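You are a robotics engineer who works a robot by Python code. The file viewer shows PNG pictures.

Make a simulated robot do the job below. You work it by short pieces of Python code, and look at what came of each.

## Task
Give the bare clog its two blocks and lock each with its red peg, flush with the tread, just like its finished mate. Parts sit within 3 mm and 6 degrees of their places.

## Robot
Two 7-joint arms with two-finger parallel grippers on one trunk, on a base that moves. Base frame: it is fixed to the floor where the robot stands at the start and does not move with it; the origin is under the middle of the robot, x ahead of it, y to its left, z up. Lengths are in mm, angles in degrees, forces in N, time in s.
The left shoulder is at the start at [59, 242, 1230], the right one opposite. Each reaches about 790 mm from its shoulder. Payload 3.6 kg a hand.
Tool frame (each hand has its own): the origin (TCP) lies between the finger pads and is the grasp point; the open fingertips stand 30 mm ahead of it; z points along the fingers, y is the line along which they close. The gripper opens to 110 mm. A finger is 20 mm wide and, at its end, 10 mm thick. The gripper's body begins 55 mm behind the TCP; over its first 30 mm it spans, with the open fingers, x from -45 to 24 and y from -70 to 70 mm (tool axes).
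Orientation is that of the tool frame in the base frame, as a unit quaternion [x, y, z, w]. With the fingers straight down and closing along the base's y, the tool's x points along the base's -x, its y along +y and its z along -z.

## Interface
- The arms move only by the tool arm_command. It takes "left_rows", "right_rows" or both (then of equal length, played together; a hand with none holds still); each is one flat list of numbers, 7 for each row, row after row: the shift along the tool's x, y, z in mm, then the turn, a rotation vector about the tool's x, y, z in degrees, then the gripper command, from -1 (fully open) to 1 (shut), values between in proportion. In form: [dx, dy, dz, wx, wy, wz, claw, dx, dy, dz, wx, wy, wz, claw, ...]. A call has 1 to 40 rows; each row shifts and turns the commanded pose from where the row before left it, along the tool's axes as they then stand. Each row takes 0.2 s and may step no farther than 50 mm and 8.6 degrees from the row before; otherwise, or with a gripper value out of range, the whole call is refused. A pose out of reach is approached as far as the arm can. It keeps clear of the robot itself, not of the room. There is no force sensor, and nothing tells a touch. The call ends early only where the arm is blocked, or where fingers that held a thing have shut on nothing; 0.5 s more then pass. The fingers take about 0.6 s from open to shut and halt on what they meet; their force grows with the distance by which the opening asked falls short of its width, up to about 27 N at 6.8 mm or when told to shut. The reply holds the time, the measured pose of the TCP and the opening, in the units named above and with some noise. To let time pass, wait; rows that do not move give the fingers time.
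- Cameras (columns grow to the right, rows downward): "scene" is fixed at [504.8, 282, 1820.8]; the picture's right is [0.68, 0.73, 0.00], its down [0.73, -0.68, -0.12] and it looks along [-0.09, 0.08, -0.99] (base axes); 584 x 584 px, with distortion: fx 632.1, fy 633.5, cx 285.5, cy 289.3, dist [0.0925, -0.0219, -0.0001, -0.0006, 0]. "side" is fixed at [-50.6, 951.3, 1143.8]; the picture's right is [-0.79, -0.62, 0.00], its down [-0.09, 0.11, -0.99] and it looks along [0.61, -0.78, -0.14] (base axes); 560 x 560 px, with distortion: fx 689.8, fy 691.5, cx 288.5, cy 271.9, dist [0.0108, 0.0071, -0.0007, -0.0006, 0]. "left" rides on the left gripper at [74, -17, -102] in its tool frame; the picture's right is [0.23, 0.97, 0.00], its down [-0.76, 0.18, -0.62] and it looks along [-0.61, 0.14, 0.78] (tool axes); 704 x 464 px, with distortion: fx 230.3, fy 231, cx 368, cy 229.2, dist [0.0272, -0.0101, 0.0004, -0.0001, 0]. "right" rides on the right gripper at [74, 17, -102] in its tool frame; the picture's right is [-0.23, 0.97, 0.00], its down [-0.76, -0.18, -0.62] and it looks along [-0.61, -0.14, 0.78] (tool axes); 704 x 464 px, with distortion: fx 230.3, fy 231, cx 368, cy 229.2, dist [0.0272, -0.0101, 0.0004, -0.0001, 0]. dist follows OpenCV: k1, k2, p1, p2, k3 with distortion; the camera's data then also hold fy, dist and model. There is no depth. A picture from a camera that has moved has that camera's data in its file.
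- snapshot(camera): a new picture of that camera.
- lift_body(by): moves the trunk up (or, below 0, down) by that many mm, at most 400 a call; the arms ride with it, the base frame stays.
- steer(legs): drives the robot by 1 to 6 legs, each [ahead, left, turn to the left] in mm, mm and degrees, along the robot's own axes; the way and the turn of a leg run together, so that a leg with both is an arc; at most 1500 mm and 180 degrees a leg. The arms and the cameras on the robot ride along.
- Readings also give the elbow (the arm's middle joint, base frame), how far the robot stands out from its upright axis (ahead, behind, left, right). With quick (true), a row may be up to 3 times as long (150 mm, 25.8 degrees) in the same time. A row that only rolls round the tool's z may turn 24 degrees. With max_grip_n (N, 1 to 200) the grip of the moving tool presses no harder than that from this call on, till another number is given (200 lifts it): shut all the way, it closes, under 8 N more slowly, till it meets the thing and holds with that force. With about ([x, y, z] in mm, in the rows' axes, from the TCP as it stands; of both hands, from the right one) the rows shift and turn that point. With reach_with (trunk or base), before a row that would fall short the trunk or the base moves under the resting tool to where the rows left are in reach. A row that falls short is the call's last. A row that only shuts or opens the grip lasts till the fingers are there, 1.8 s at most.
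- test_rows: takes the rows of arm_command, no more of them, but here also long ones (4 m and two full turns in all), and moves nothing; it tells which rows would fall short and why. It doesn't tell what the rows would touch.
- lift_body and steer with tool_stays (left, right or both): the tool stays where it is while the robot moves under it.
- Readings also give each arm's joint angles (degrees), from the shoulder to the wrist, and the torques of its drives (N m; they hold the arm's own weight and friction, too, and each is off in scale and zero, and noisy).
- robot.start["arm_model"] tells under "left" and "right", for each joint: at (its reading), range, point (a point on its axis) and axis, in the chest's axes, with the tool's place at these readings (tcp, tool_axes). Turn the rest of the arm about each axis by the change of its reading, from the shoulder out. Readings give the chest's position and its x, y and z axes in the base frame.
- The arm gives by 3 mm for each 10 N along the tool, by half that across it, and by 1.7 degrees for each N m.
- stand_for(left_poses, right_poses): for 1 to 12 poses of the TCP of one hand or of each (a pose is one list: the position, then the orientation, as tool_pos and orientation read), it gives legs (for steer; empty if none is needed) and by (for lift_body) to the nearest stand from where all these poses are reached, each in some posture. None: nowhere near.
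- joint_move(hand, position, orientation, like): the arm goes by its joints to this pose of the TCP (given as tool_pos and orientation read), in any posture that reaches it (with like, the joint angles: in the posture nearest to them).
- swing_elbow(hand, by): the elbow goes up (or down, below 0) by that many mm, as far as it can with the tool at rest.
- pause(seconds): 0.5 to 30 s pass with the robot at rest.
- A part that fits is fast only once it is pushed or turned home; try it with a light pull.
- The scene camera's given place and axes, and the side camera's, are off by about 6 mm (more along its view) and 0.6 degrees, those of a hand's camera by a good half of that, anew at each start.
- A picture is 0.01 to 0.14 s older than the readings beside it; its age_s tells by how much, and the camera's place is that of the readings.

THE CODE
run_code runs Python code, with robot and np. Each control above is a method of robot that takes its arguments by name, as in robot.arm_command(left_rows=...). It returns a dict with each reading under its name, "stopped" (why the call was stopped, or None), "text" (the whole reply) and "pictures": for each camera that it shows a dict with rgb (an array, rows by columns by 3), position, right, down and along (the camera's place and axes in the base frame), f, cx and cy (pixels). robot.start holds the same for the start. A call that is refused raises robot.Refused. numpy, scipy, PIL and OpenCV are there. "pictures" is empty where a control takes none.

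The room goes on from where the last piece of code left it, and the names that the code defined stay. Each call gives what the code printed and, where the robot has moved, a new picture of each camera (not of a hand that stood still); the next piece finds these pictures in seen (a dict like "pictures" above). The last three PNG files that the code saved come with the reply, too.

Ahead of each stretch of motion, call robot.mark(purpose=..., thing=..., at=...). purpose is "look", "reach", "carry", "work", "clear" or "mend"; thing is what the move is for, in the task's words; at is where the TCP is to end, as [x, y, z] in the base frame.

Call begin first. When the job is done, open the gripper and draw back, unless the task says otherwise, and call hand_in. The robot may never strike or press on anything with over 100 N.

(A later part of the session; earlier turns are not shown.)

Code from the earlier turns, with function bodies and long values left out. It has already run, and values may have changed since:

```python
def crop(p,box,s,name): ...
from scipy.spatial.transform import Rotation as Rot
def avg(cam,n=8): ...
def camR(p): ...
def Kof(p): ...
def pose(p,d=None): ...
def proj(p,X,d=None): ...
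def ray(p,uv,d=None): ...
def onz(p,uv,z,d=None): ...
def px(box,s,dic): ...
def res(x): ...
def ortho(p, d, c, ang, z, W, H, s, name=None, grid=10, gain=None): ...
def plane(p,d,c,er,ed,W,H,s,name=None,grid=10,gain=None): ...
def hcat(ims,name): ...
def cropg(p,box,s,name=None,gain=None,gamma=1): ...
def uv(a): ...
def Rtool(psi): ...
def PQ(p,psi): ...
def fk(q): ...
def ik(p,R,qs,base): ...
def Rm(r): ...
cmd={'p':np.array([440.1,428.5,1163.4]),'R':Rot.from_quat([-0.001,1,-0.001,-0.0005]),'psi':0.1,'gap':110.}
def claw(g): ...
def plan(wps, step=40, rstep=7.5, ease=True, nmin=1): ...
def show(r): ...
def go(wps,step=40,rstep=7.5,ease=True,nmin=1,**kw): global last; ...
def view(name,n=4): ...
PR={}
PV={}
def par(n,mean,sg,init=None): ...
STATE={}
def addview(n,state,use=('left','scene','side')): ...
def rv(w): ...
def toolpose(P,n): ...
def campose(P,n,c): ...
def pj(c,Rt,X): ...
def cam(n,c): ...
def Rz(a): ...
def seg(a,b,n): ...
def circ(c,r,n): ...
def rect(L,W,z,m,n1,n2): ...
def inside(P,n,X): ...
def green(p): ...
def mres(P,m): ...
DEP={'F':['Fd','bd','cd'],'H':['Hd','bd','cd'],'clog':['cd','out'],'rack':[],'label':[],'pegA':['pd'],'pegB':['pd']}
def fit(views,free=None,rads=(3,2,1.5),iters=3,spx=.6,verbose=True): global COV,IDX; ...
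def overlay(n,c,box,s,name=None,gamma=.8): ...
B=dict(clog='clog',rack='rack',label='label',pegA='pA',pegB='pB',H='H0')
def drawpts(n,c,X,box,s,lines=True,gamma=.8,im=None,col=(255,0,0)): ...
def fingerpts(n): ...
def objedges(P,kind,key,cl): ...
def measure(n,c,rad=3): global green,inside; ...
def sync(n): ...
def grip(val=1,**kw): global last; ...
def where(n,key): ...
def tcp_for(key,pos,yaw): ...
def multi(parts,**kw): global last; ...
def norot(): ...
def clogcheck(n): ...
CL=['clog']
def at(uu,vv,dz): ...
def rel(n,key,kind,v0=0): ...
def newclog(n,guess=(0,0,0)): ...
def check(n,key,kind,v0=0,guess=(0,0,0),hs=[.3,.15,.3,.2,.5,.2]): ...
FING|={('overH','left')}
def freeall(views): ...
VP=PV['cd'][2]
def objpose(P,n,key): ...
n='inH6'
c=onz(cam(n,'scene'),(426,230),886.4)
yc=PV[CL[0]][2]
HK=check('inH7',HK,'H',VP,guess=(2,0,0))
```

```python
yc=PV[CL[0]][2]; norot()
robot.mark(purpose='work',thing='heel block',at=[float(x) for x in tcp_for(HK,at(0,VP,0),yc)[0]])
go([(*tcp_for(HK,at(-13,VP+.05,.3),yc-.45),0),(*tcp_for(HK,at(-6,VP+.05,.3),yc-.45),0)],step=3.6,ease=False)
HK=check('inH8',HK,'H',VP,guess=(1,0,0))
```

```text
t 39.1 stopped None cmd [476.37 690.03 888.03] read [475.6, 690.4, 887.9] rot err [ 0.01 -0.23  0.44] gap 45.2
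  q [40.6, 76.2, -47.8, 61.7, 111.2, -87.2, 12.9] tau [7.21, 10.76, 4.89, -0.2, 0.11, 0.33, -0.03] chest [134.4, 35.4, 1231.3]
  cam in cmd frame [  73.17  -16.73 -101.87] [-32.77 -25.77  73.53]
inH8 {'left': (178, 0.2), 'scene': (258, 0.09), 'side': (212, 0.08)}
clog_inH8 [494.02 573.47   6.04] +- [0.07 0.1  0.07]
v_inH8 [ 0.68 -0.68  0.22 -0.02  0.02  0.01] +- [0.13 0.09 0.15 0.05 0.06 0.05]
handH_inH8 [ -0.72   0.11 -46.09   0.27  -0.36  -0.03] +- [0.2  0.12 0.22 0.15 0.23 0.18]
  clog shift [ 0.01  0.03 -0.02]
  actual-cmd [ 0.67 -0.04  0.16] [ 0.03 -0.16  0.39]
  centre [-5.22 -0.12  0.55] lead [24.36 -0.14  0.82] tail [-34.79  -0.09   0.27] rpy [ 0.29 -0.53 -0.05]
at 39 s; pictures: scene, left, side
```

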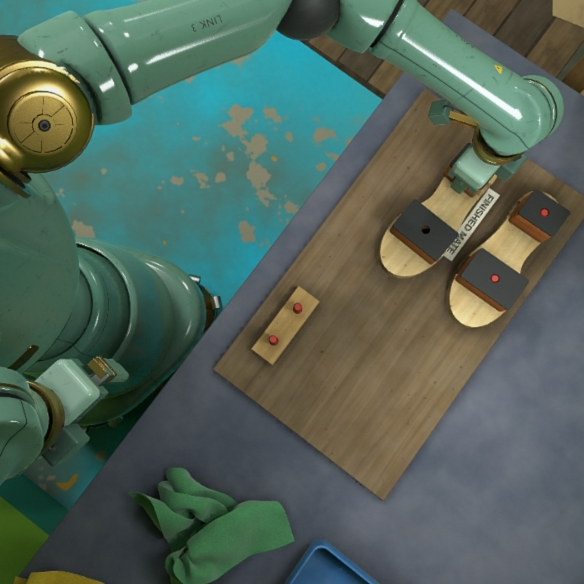

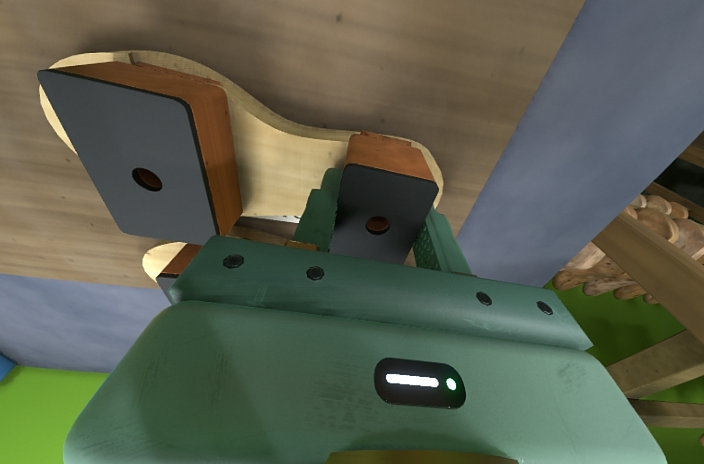

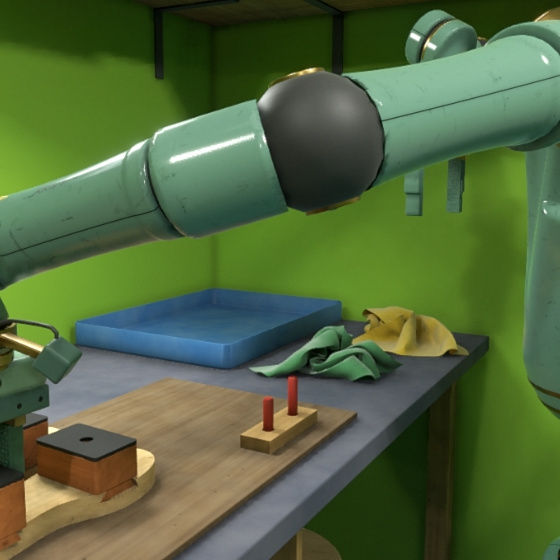

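```python
yc=PV[CL[0]][2]; norot(); u,v=uv(yc)
go([(cmd['p']+5.3*u-[0,0,.15],cmd['psi'],0)],step=3,ease=False)
HK=check('inH9',HK,'H',VP)
overlay('inH9','left',(20,20,520,290),3,'a.png')
```

```text
t 40.0 stopped None cmd [482.31 690.55 888.04] read [483.5, 690.0, 888.7] rot err [ 0.13 -0.22  0.33] gap 45.2
  q [42.1, 74.7, -47.6, 59.9, 110.4, -88.6, 12.9] tau [7.37, 10.63, 4.91, 0.38, 0.05, 0.16, 0.03] chest [134.6, 35.9, 1231.3]
  cam in cmd frame [  71.98  -16.56 -103.36] [-32.66 -25.9   73.39]
inH9 {'left': (192, 0.22), 'scene': (257, 0.09), 'side': (221, 0.09)}
clog_inH9 [494.05 573.49   6.03] +- [0.07 0.1  0.06]
v_inH9 [ 0.01 -0.07 -0.88  0.03  0.03 -0.03] +- [0.12 0.08 0.14 0.05 0.06 0.05]
handH_inH9 [ -0.67   0.12 -46.06   0.29  -0.42  -0.06] +- [0.21 0.12 0.21 0.15 0.23 0.18]
  clog shift [ 0.02  0.02 -0.01]
  actual-cmd [1.59 0.21 0.22] [ 0.05 -0.18  0.34]
  centre [ 1.71 -0.08  0.65] lead [31.28 -0.14  0.96] tail [-27.87  -0.01   0.33] rpy [ 0.32 -0.61 -0.12]
at 40 s; pictures: scene, left, side, a.png
```

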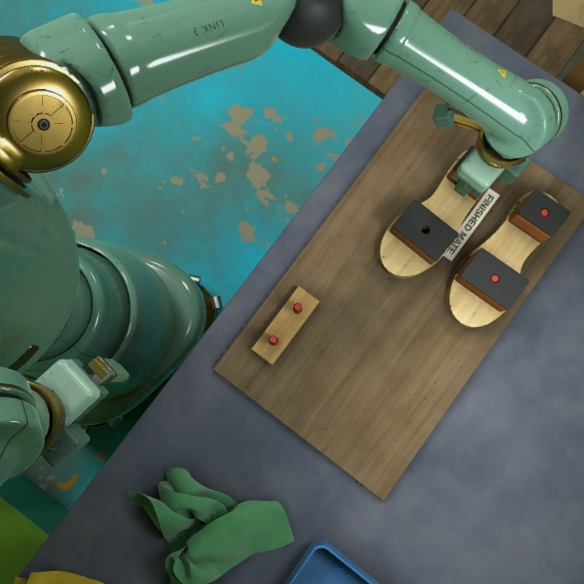

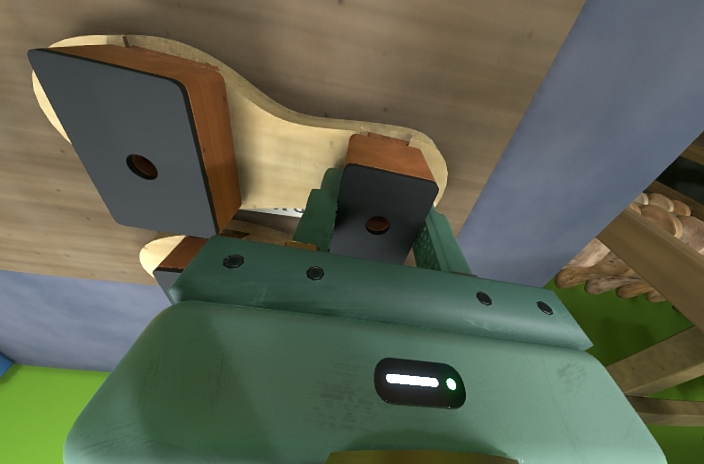

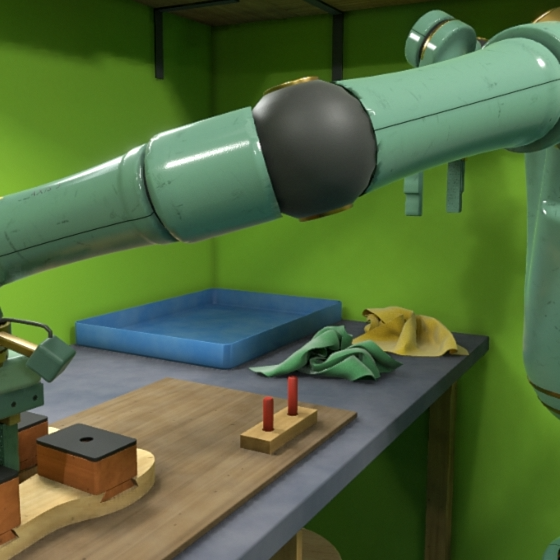

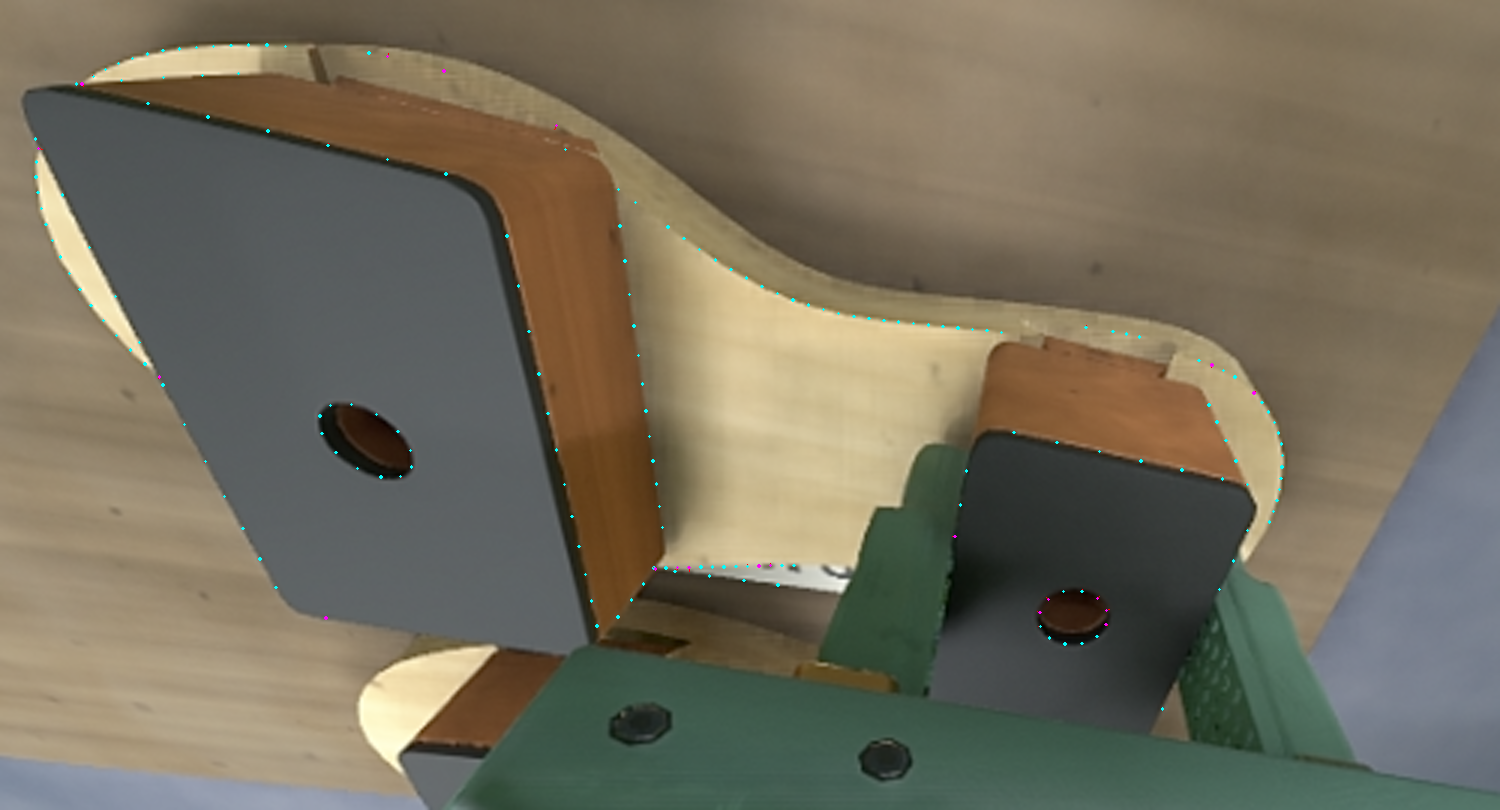

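```python
n='inH9'; c=at(-28,VP,0)
i1=ortho(cam(n,'left'),None,c,PV[CL[0]][2],c[2]+.4,64,24,20,grid=2,gain=(60,200))
i1.save('a.png')
PV['Hd'][3]=6.45; PV['Fd'][3]=6.45
par('relH',[1.3,0,0],2); STATE[n]['H']='relH'
fit([n],free=[CL[0],'v_'+n,'relH','relF'],rads=(2,1.5))
STATE[n]['H']=HK; PR[HK]=(PV['handH_inH5'].copy(),PR[HK][1]); fit([n],free=[CL[0],'v_'+n,HK,'relF'],rads=(2,1.5)); rel(n,HK,'H',VP)
overlay(n,'left',(320,110,460,270),7,'b.png',gamma=.6)
```

```text
inH9 {'left': (136, 0.2), 'scene': (257, 0.09), 'side': (194, 0.07)}
clog_inH9 [494.05 573.41   6.03] +- [0.08 0.11 0.06]
v_inH9 [-0.05 -0.17 -0.76  0.03  0.    0.  ] +- [0.14 0.13 0.15 0.06 0.07 0.06]
relH [1.19 0.66 0.09] +- [0.36 0.26 0.96]
relF [-0.36  0.32 -0.02] +- [0.11 0.1  0.15]
inH9 {'left': (192, 0.19), 'scene': (257, 0.09), 'side': (221, 0.08)}
clog_inH9 [494.06 573.45   6.02] +- [0.08 0.11 0.06]
v_inH9 [ 0.01 -0.15 -0.83  0.04  0.02 -0.02] +- [0.13 0.11 0.14 0.05 0.07 0.06]
handH_inH9 [ -0.81   0.11 -46.36   0.21  -0.18  -0.02] +- [0.21 0.12 0.21 0.15 0.23 0.18]
relF [-0.29  0.29 -0.14] +- [0.1  0.09 0.14]
  centre [ 1.55 -0.11  0.39] lead [31.12 -0.14  0.58] tail [-28.02  -0.07   0.2 ] rpy [ 0.26 -0.37 -0.07]
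at 40 s; pictures: a.png, b.png
```

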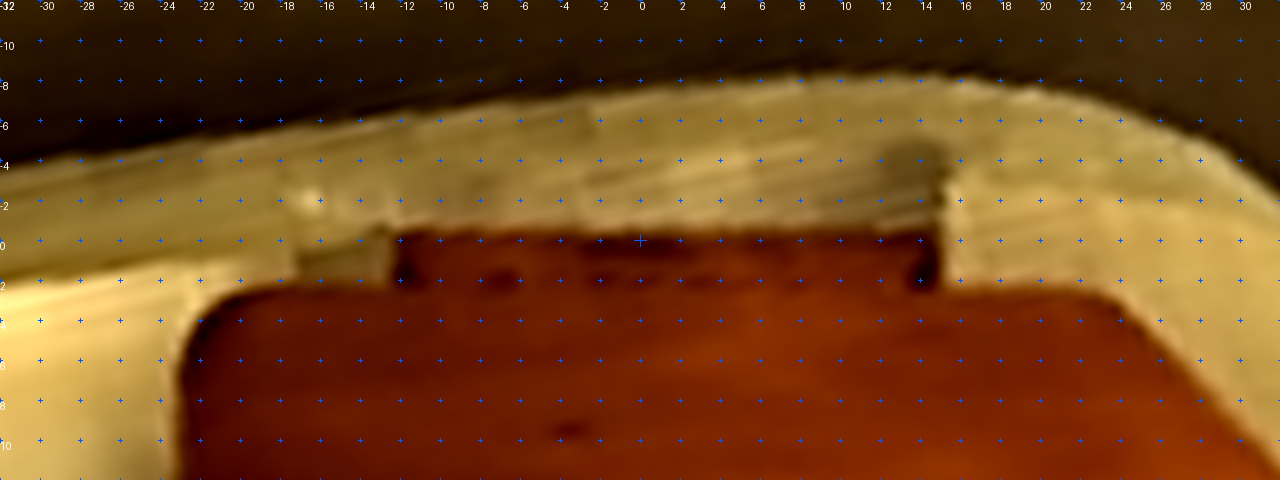

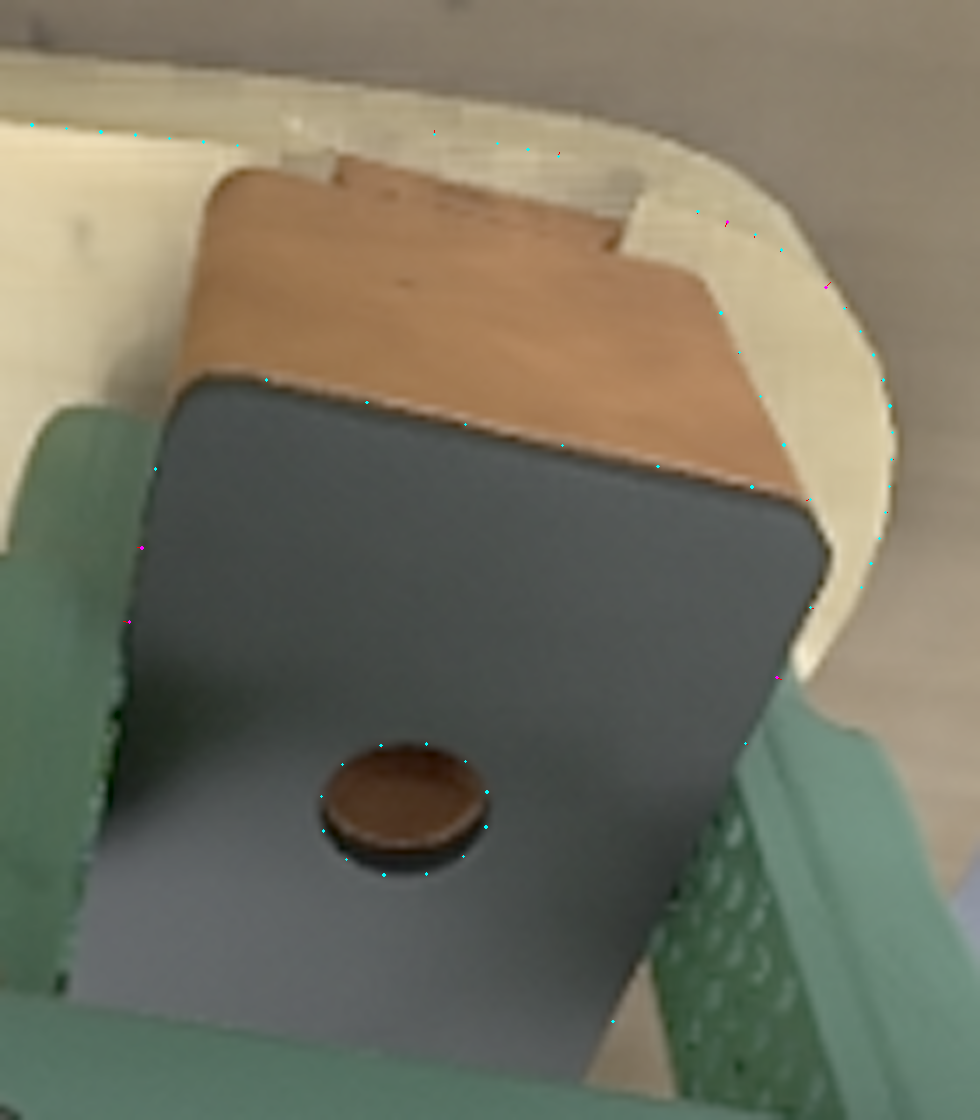

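```python
sync('inH9'); norot()
go([(cmd['p']-1.0*u,cmd['psi'],0)],step=3,ease=False)
HK=check('inH10',HK,'H',VP,hs=[.1,.1,.1,.1,.1,.1])
```

```text
actual-cmd [ 0.   -0.08  0.05] [ 0.02 -0.    0.01]
t 40.4 stopped None cmd [482.91 690.58 888.31] read [482.3, 690.5, 887.8] rot err [ 0.13 -0.34  0.44] gap 45.2
  q [41.7, 75.2, -47.6, 60.6, 110.6, -88.0, 13.0] tau [6.93, 10.99, 4.53, 0.14, 0.02, -0.32, -0.04] chest [134.9, 36.0, 1231.3]
  cam in cmd frame [  74.7   -18.64 -101.39] [-32.92 -25.85  73.3 ]
inH10 {'left': (188, 0.19), 'scene': (259, 0.09), 'side': (222, 0.09)}
clog_inH10 [493.85 573.15   6.17] +- [0.07 0.1  0.06]
v_inH10 [ 0.47  0.11  0.38 -0.03  0.03 -0.02] +- [0.12 0.08 0.14 0.05 0.06 0.05]
handH_inH10 [ -0.81   0.12 -46.36   0.21  -0.18  -0.02] +- [0.08 0.08 0.09 0.09 0.08 0.1 ]
  clog shift [-0.21 -0.3   0.14]
  actual-cmd [-0.02 -0.37  0.  ] [ 0.1  -0.3   0.47]
  centre [ 1.12 -0.17  0.39] lead [30.7  -0.22  0.64] tail [-28.45  -0.13   0.14] rpy [ 0.28 -0.48 -0.09]
at 40 s; pictures: scene, side
```

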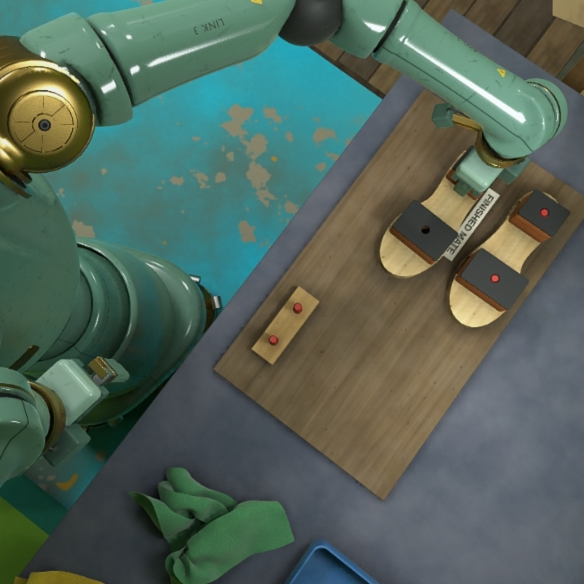

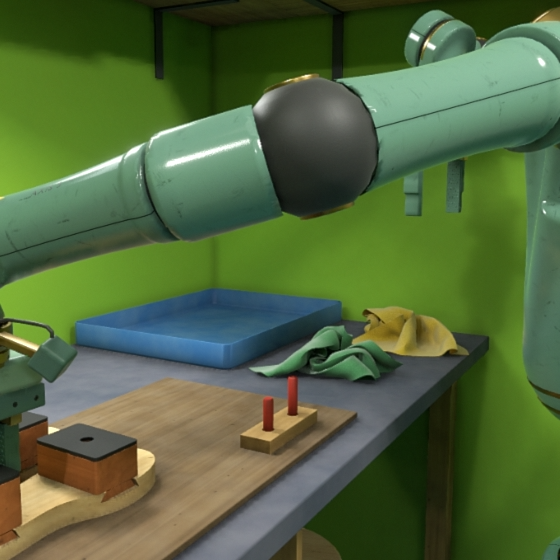

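```python
cmd['R']=Rot.from_rotvec([0.1,-0.25,0],degrees=True)*Rtool(cmd['psi'])
go([(cmd['p']-0.8*u+.25*v,cmd['psi'],0)],step=3,ease=False)
HK=check('inH11',HK,'H',VP,hs=[.1,.1,.1,.1,.1,.1])
```

```text
t 40.9 stopped None cmd [482.07 690.37 888.31] read [481.8, 691.0, 887.9] rot err [-0.1  -0.23 -0.13] gap 45.2
  q [41.8, 75.0, -47.5, 60.0, 111.0, -88.4, 12.2] tau [6.73, 11.32, 4.51, 0.07, -0.09, -0.29, 0.01] chest [134.9, 35.8, 1231.3]
  cam in cmd frame [  72.22  -16.27 -102.99] [-32.37 -26.02  73.72]
inH11 {'left': (188, 0.19), 'scene': (260, 0.09), 'side': (220, 0.06)}
clog_inH11 [493.83 573.01   6.17] +- [0.07 0.1  0.06]
v_inH11 [-0.24 -0.42 -0.28  0.02  0.02  0.02] +- [0.12 0.08 0.14 0.05 0.06 0.05]
handH_inH11 [ -0.81   0.11 -46.37   0.22  -0.18  -0.03] +- [0.08 0.08 0.09 0.09 0.08 0.1 ]
  clog shift [-0.02 -0.14  0.  ]
  actual-cmd [0.52 0.15 0.03] [-0.16 -0.14 -0.03]
  centre [0.75 0.11 0.41] lead [30.32 -0.2   0.57] tail [-28.83   0.41   0.26] rpy [ 0.04 -0.3  -0.59]
at 41 s; pictures: scene, side
```

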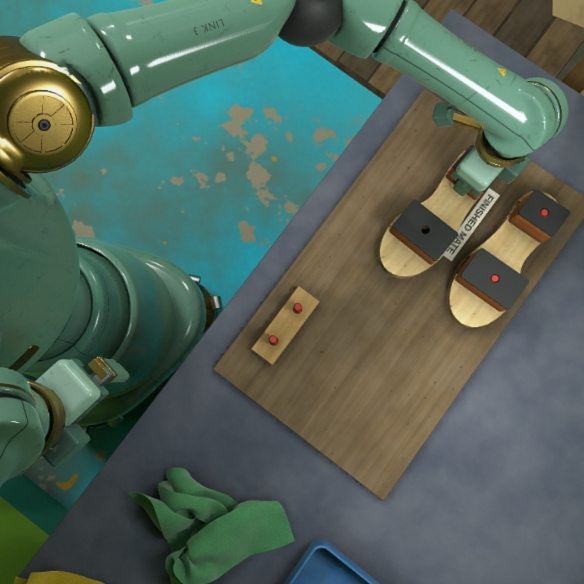

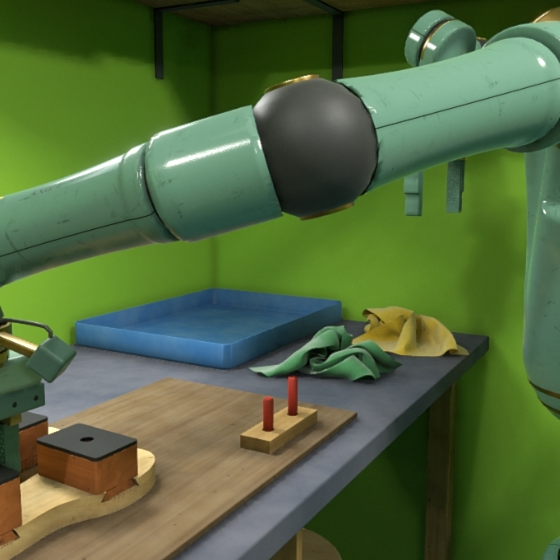

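```python
robot.mark(purpose='clear',thing='heel block',at=[float(x) for x in cmd['p']+[0,0,55]])
grip(claw(66))
pA=PV['pA']; p0=cmd['p'].copy()
robot.mark(purpose='reach',thing='short red peg',at=[float(pA[0]),float(pA[1]),896])
go([(p0+[0,0,52],cmd['psi'],66),([468,560,965],6,50),([pA[0],pA[1],926],6.2,36)],step=38)
view('overA'); par('relH',[.5,0,0],2); par('relF',PV['relF'],2); B['H']='relH'; addview('overA',dict(B)); FING|={('overA','left')}
k,old=newclog('overA'); par('pA1',PV['pA'],5); STATE['overA']['pegA']='pA1'
fit(['overA'],free=['v_overA','relF','relH',k,'pA1'],rads=(4,2,1.5)); sync('overA'); print(PV[k]-old)
overlay('overA','left',(0,0,704,300),2,'a.png'); overlay('overA','scene',(360,120,584,340),5,'b.png')
```

```text
t 41.6 stopped None cmd [482.59 690.52 888.33] read [481.5, 690.5, 886.5] rot err [ 0.26  0.37 -0.1 ] gap 65.9
  q [41.7, 75.0, -47.7, 60.6, 110.5, -88.4, 12.8] tau [8.43, 11.49, 5.37, -0.15, -0.03, -0.03, 0.02] chest [134.8, 36.0, 1231.3]
t 44.6 stopped None cmd [444.72 358.88 926.  ] read [444.4, 358.8, 925.0] rot err [ 0.1   0.23 -0.01] gap 34.9
  q [44.4, 71.0, -55.3, 126.5, 102.0, -105.2, 90.6] tau [7.37, 6.63, 5.72, 1.44, 0.03, 0.11, -0.02] chest [134.4, 35.9, 1231.9]
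  cam in cmd frame [  73.58  -17.84 -101.6 ] [-32.58 -25.53  73.74]
overA {'left': (213, 0.11), 'scene': (278, 0.1), 'side': (203, 0.08)}
v_overA [ 0.2  -0.08  0.39 -0.   -0.01 -0.07] +- [0.14 0.11 0.2  0.05 0.07 0.03]
relF [-0.14  0.29 -0.24] +- [0.15 0.11 0.26]
relH [-1.07 -1.27  0.06] +- [0.46 0.47 1.55]
clog_overA [493.75 573.01   6.19] +- [0.08 0.11 0.06]
pA1 [444.68 358.85] +- [0.19 0.15]
  actual-cmd [-0.01 -0.37 -0.47] [0.1  0.2  0.02]
[-0.08 -0.    0.03]
at 45 s; pictures: scene, left, side, a.png, b.png
```

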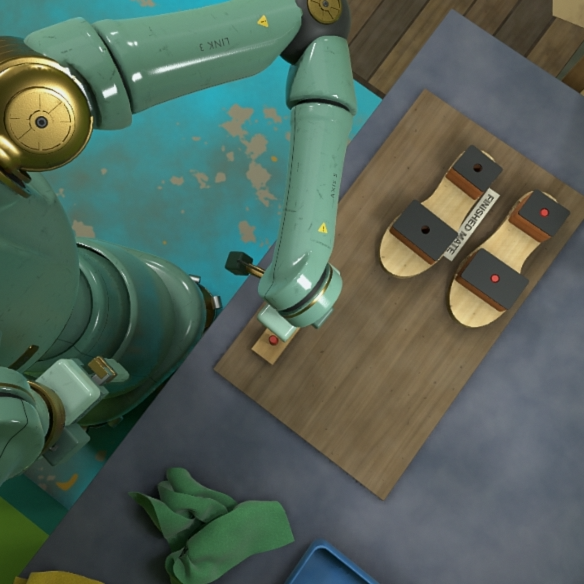

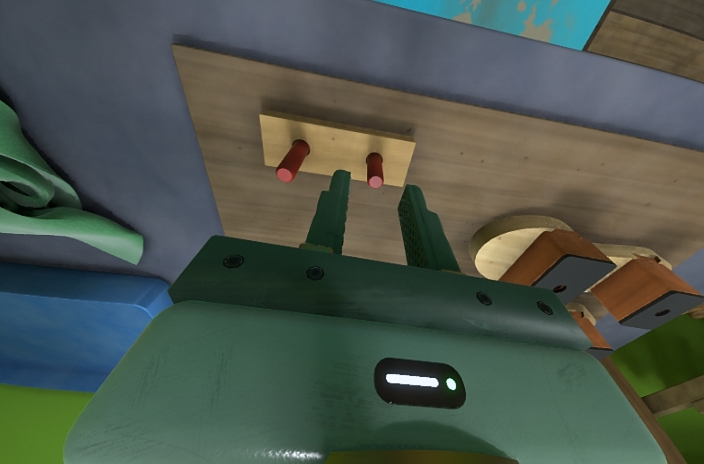

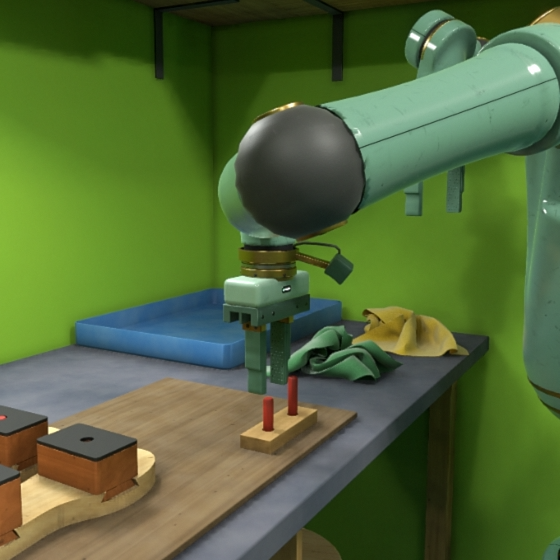

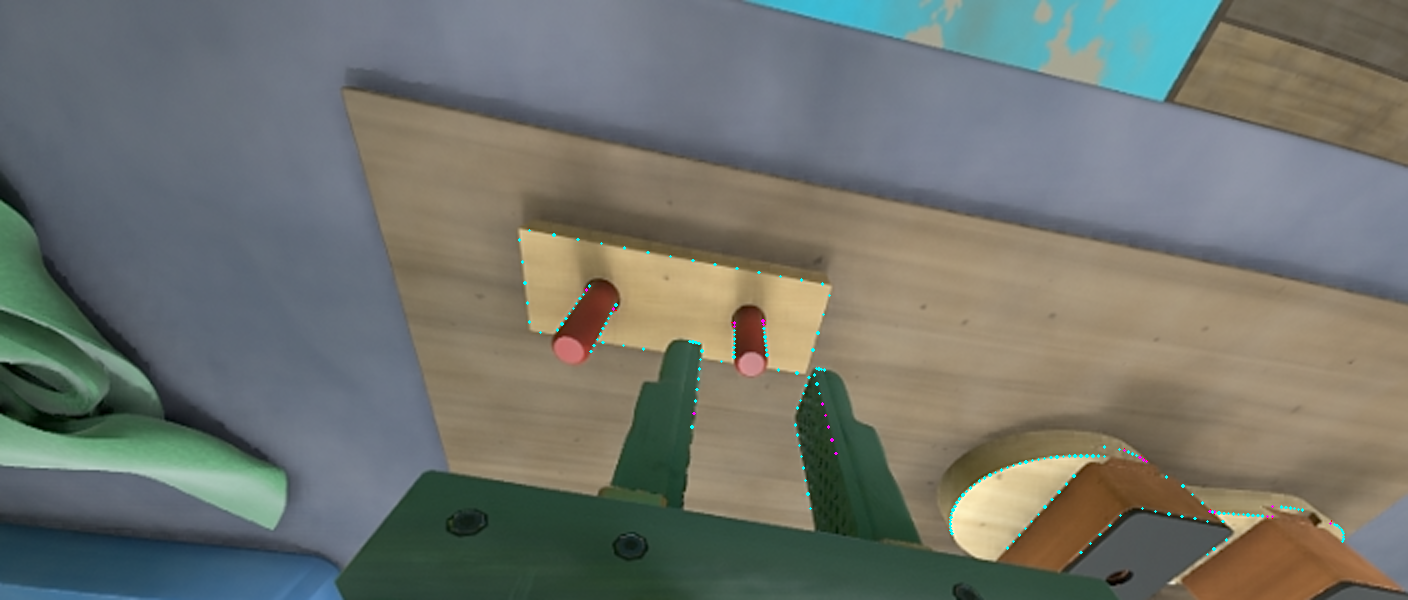

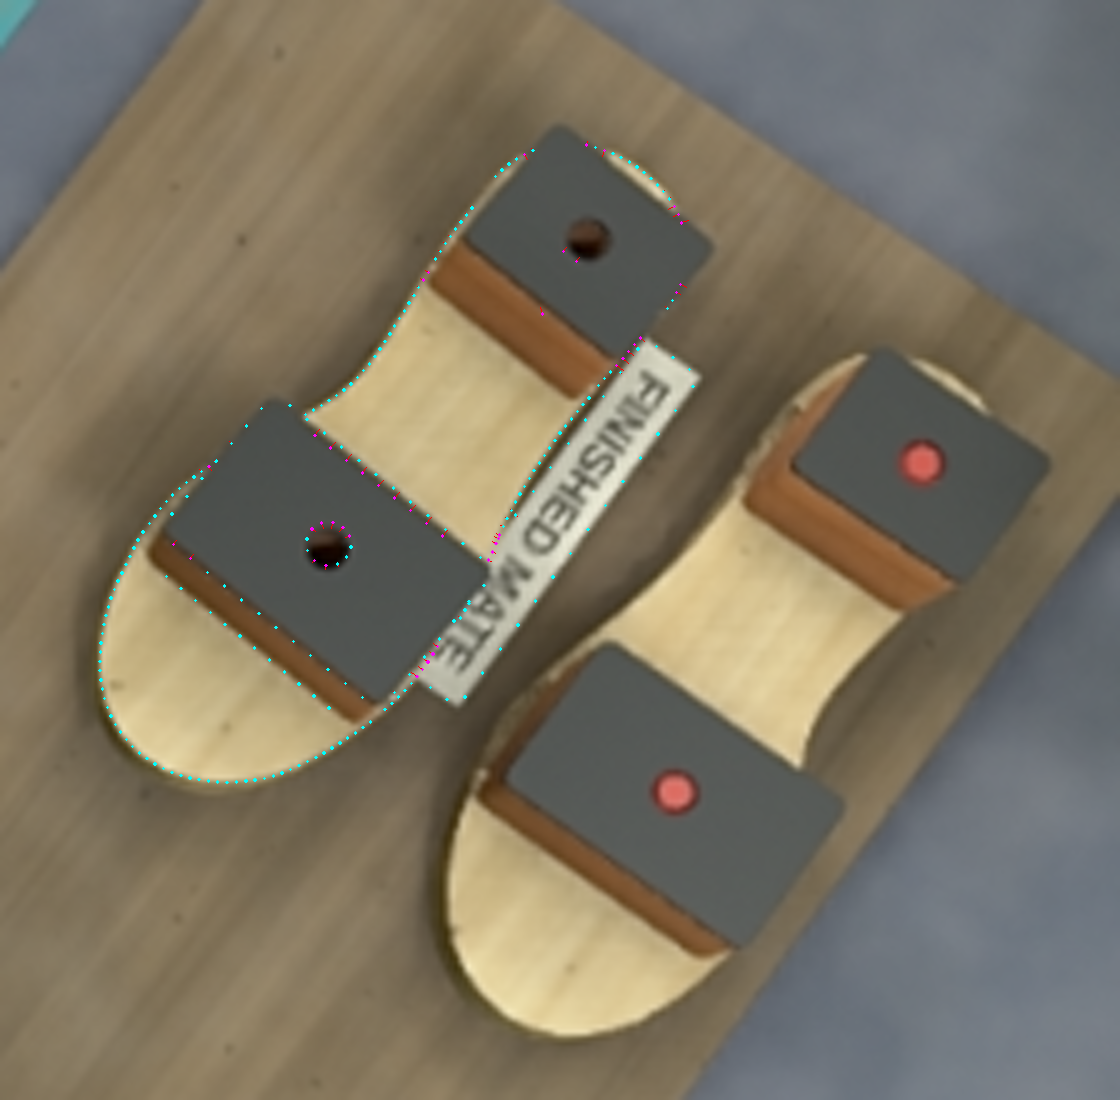

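```python
par('relH',[.5,VP,-.3],2)
fit(['overA'],free=['v_overA','relF','relH',CL[0],'pA1'],rads=(3,2,1.5)); print(VP)
_oe3=objedges
par('ptop',[5],.5); DEP['pegA']=DEP['pegB']=['pd','ptop']
def objedges(P,kind,key,cl):
    x,t,ok=_oe3(P,kind,key,cl)
    if kind in('pegA','pegB'):
        H=P['pd'][1 if kind=='pegA' else 2]; a,b=circ([0,0,H],P['ptop'][0],14)
        return np.r_[x,a],np.r_[t,b],np.r_[ok,np.full(14,np.linalg.norm(cl)<300)]
    return x,t,ok
fit(['overF2','gripF','overH','gripH','overA'],free=['pd','ptop','pA','pB','pA1'],rads=(2,1.5))
overlay('overA','scene',(360,120,584,340),5,'b.png'); overlay('gripH','left',(480,30,690,200),5,'a.png')
```

```text
overA {'left': (267, 0.11), 'scene': (318, 0.09), 'side': (230, 0.08)}
v_overA [ 0.21 -0.08  0.4  -0.   -0.   -0.07] +- [0.13 0.11 0.19 0.04 0.07 0.03]
relF [-0.14  0.32 -0.23] +- [0.13 0.1  0.25]
relH [  0.47 117.82  -0.58] +- [0.16 0.13 0.44]
clog_overA [493.76 573.     6.2 ] +- [0.08 0.11 0.06]
pA1 [444.68 358.85] +- [0.19 0.15]
117.90451077624108
overF2 {'left': (199, 0.14), 'scene': (268, 0.06), 'side': (394, 0.1)}
gripF {'left': (128, 0.11), 'scene': (298, 0.06), 'side': (366, 0.09)}
overH {'left': (333, 0.11), 'scene': (324, 0.07), 'side': (294, 0.09)}
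gripH {'left': (195, 0.12), 'scene': (321, 0.07), 'side': (275, 0.09)}
overA {'left': (295, 0.1), 'scene': (318, 0.09), 'side': (230, 0.08)}
pd [ 5.97 53.98 64.03] +- [0.02 0.07 0.07]
ptop [4.47] +- [0.03]
pA [444.71 358.88] +- [0.03 0.05]
pB [454.49 299.71] +- [0.03 0.04]
pA1 [444.65 358.88] +- [0.13 0.1 ]
at 45 s; pictures: b.png, a.png
```

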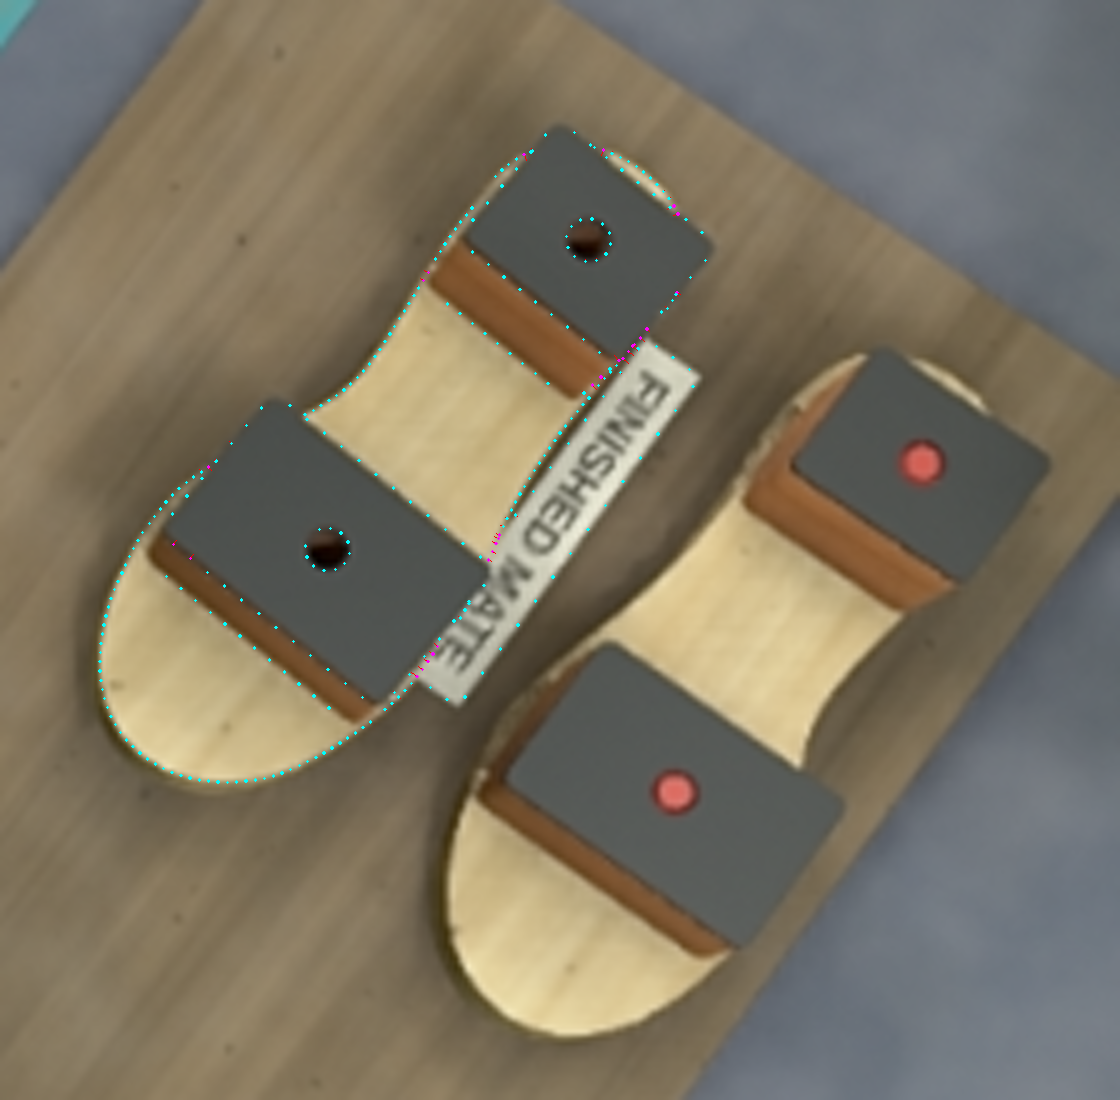

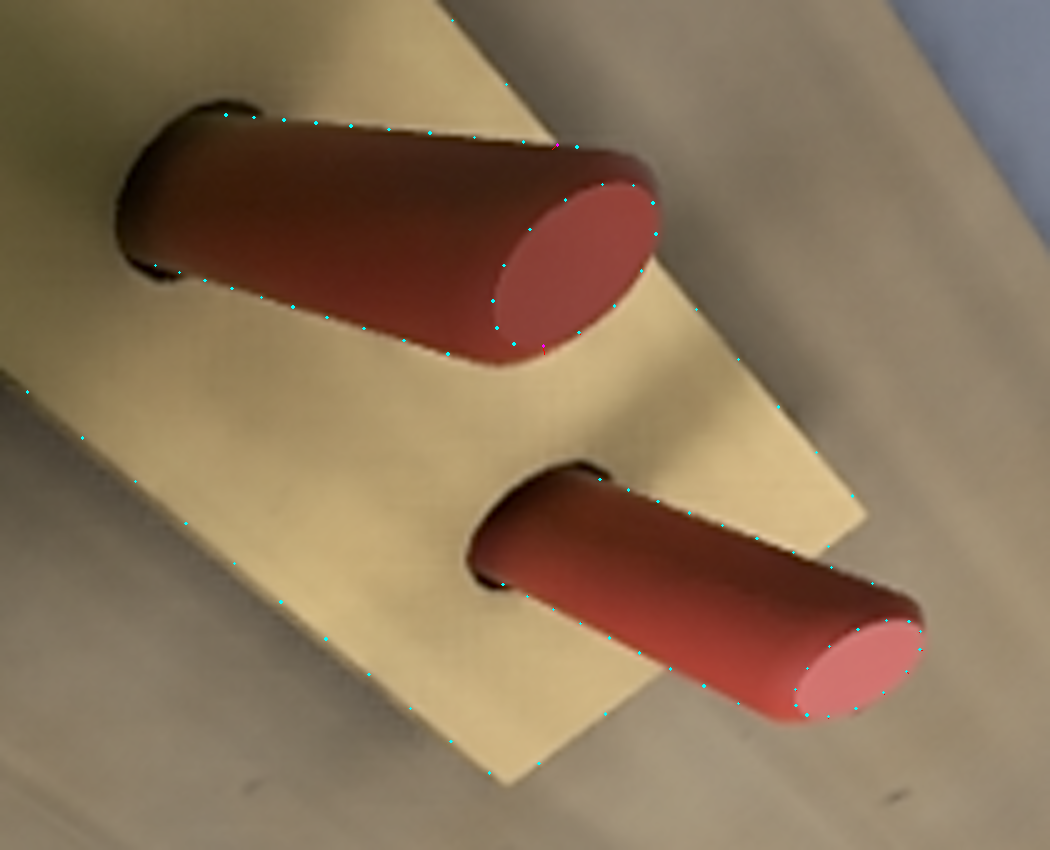

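```python
sync('overA'); norot()
go([([444.7,358.8,895.5],6.2,24)],step=16)
grip(max_grip_n=15)
view('gripA'); par('handA',[0,0,-67,0,0,0],[2,.5,2,.5,1,.01]); addview('gripA',dict(B,pegA='handA'))
fit(['gripA'],free=['v_gripA','handA'],rads=(4,2,1.5)); sync('gripA'); where('gripA','handA')
hcat([overlay('gripA','left',(310,130,450,250),6),overlay('gripA','side',(220,350,330,470),6)],'a.png')
```

```text
actual-cmd [ 0.   -0.    0.01] [ 0.    0.01 -0.  ]
t 45.7 stopped None cmd [444.7 358.8 895.5] read [443.6, 360.2, 895.3] rot err [ 0.22  0.24 -0.01] gap 24.1
  q [40.6, 69.6, -56.3, 123.9, 95.9, -100.8, 87.5] tau [7.45, 6.15, 5.22, 1.99, -0.1, 0.02, 0.08] chest [134.6, 35.8, 1231.9]
t 46.9 stopped None cmd [444.7 358.8 895.5] read [443.8, 360.4, 895.8] rot err [ 0.1   0.35 -0.01] gap 11.0
  q [40.7, 69.6, -56.3, 123.8, 96.2, -100.8, 87.3] tau [7.8, 6.68, 5.08, 1.63, 0.04, 0.01, 0.0] chest [134.5, 35.7, 1231.9]
  cam in cmd frame [  72.52  -15.66 -102.7 ] [-32.31 -25.61  74.08]
gripA {'left': (183, 0.11), 'scene': (314, 0.09), 'side': (214, 0.09)}
v_gripA [-0.71 -0.34  0.05  0.    0.03 -0.01] +- [0.11 0.08 0.16 0.03 0.07 0.03]
handA [  0.89  -0.15 -66.95  -0.18  -0.38  -0.  ] +- [0.47 0.26 0.92 0.37 0.8  0.01]
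  actual-cmd [-0.87  1.17  0.3 ] [ 0.04  0.36 -0.11]
   handA at [444.3  359.96 828.84] roll,pitch,yaw [-0.11 -0.02  6.09]
at 47 s; pictures: scene, left, side, a.png
```

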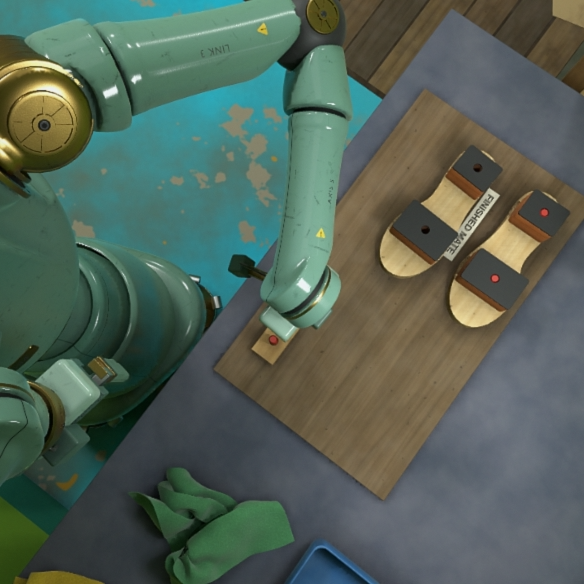

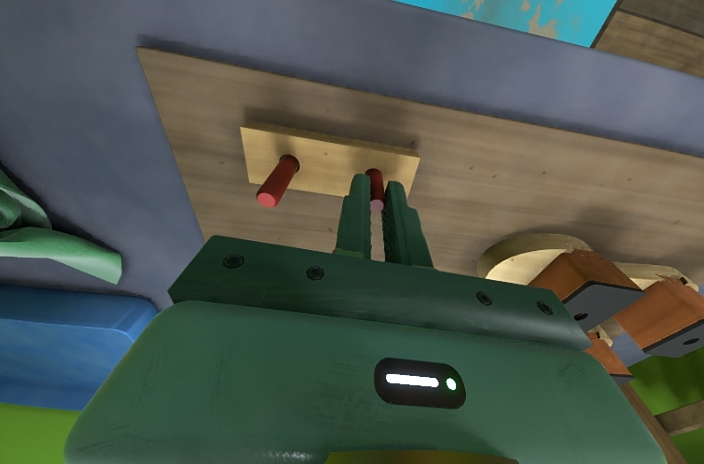

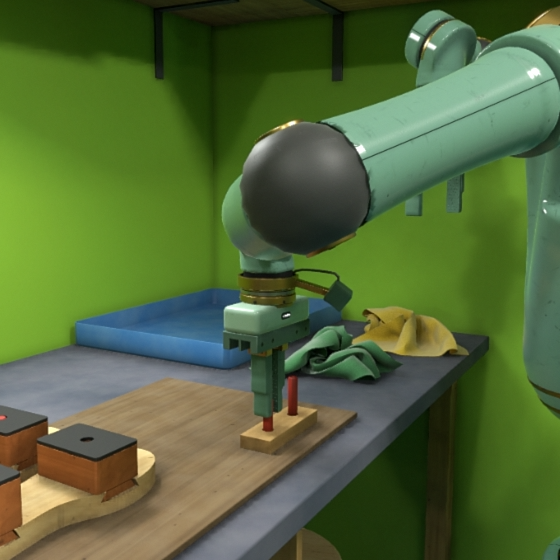

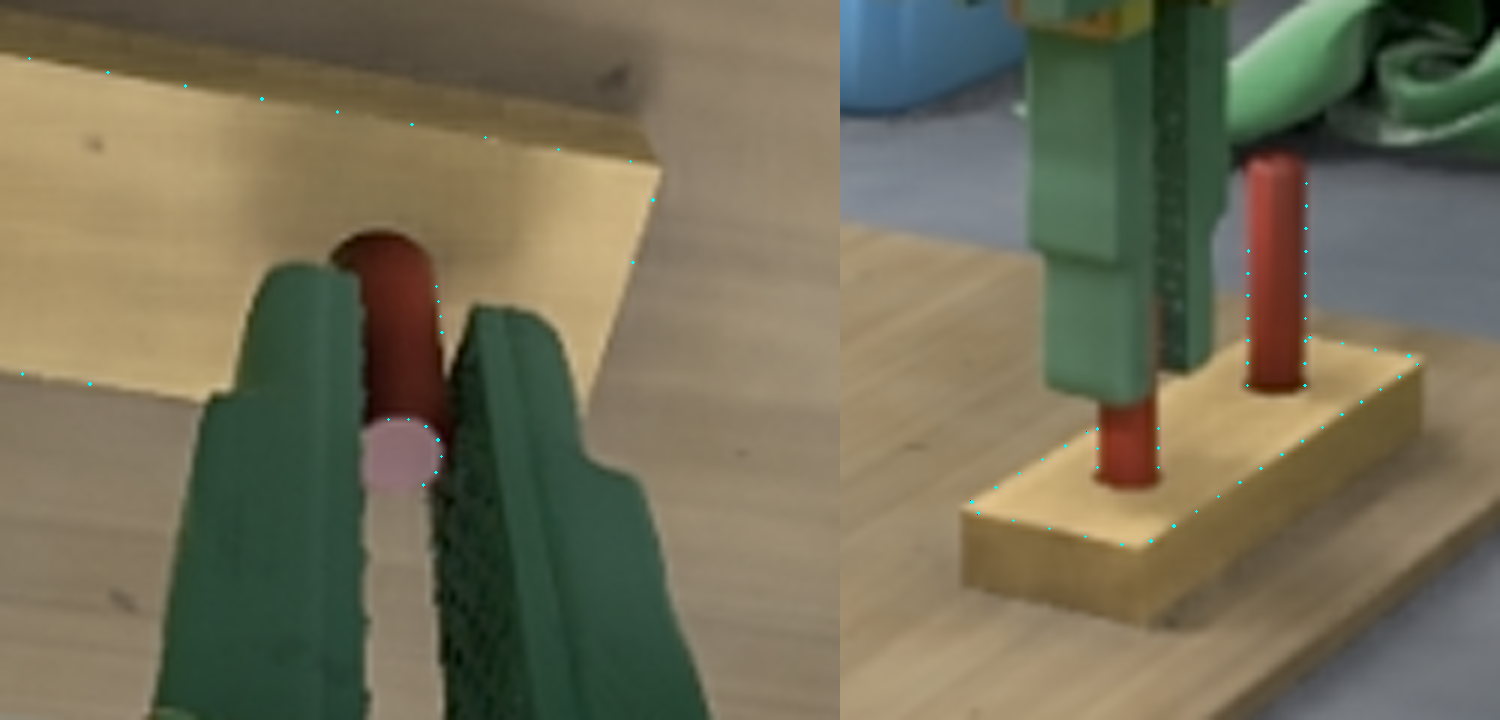

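```python
def hole(n,kind):
    R,t=objpose(PV,n,STATE[n][kind]); return t+[0,0,PV[kind+'d'][2]]
hF=hole('gripA','F'); p0=cmd['p'].copy(); norot(); PK='handA'
tg=hF+[0,0,6]-Rz(6.2)@PV[PK][:3]
robot.mark(purpose='carry',thing='short red peg',at=[float(x) for x in tg-[0,0,36]])
multi([([(p0+[0,-.7,24],6.2,0)],dict(step=12,ease=False)),([(p0+[3,14,58],6.2,0),([485,535,980],6.2,0),(tg+[0,0,9],6.2,0),(tg,6.2,0)],dict(step=32))])
def pcheck(n,key,kind,blk,hs=[.5,.3,.5,.5,1,.01],guess=(0,0,0)):
    view(n); k2=key.split('_')[0]+'_'+n; par(k2,PV[key],hs)
    for b in 'FH':
        kk='rel'+b+'_'+n; par(kk,PV[B[b]],[1.5,.4,.4]); B[b]=kk
    addview(n,dict(B,**{kind:k2})); k,old=newclog(n,guess)
    fit([n],free=[k,'v_'+n,k2,B['F'],B['H']],rads=(3,2,1.5)); print('  clog shift',PV[k]-old); sync(n)
    R,t=objpose(PV,n,k2); Rc=Rz(PV[k][2]); print('  tip - hole',(t-hole(n,blk))@Rc,'tilt',Rot.from_matrix(Rc.T@R).as_euler('xyz',degrees=True)); return k2
PK=pcheck('preA',PK,'pegA','F')
hcat([overlay('preA','left',(310,120,450,240),6),overlay('preA','side',(30,370,140,490),6)],'a.png')
```

```text
t 50.0 stopped None cmd [492.68 573.35 959.36] read [490.4, 574.2, 958.4] rot err [ 0.1   0.35 -0.01] gap 11.0
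  q [45.0, 83.0, -47.8, 92.7, 114.0, -98.1, 44.0] tau [7.47, 9.47, 6.19, 0.37, -0.05, 0.08, 0.05] chest [134.6, 35.9, 1231.9]
  cam in cmd frame [  73.54  -16.   -103.04] [-32.3  -25.48  74.08]
preA {'left': (236, 0.15), 'scene': (154, 0.08), 'side': (228, 0.08)}
clog_preA [493.82 573.1    6.05] +- [0.08 0.11 0.07]
v_preA [ 0.72 -0.41  0.4  -0.05 -0.04 -0.05] +- [0.16 0.15 0.17 0.06 0.07 0.04]
handA_preA [  0.82  -0.35 -66.91  -0.25  -0.44  -0.  ] +- [0.29 0.17 0.43 0.29 0.46 0.01]
relF_preA [-0.29  0.18 -0.05] +- [0.12 0.1  0.19]
relH_preA [  0.15 117.7   -0.65] +- [0.18 0.16 0.29]
  clog shift [ 0.06  0.11 -0.15]
  actual-cmd [-0.67  0.54  0.17] [ 0.01  0.34 -0.12]
  tip - hole [-1.01  0.49  6.2 ] tilt [-0.2  -0.1   0.03]
at 50 s; pictures: scene, left, side, a.png
```

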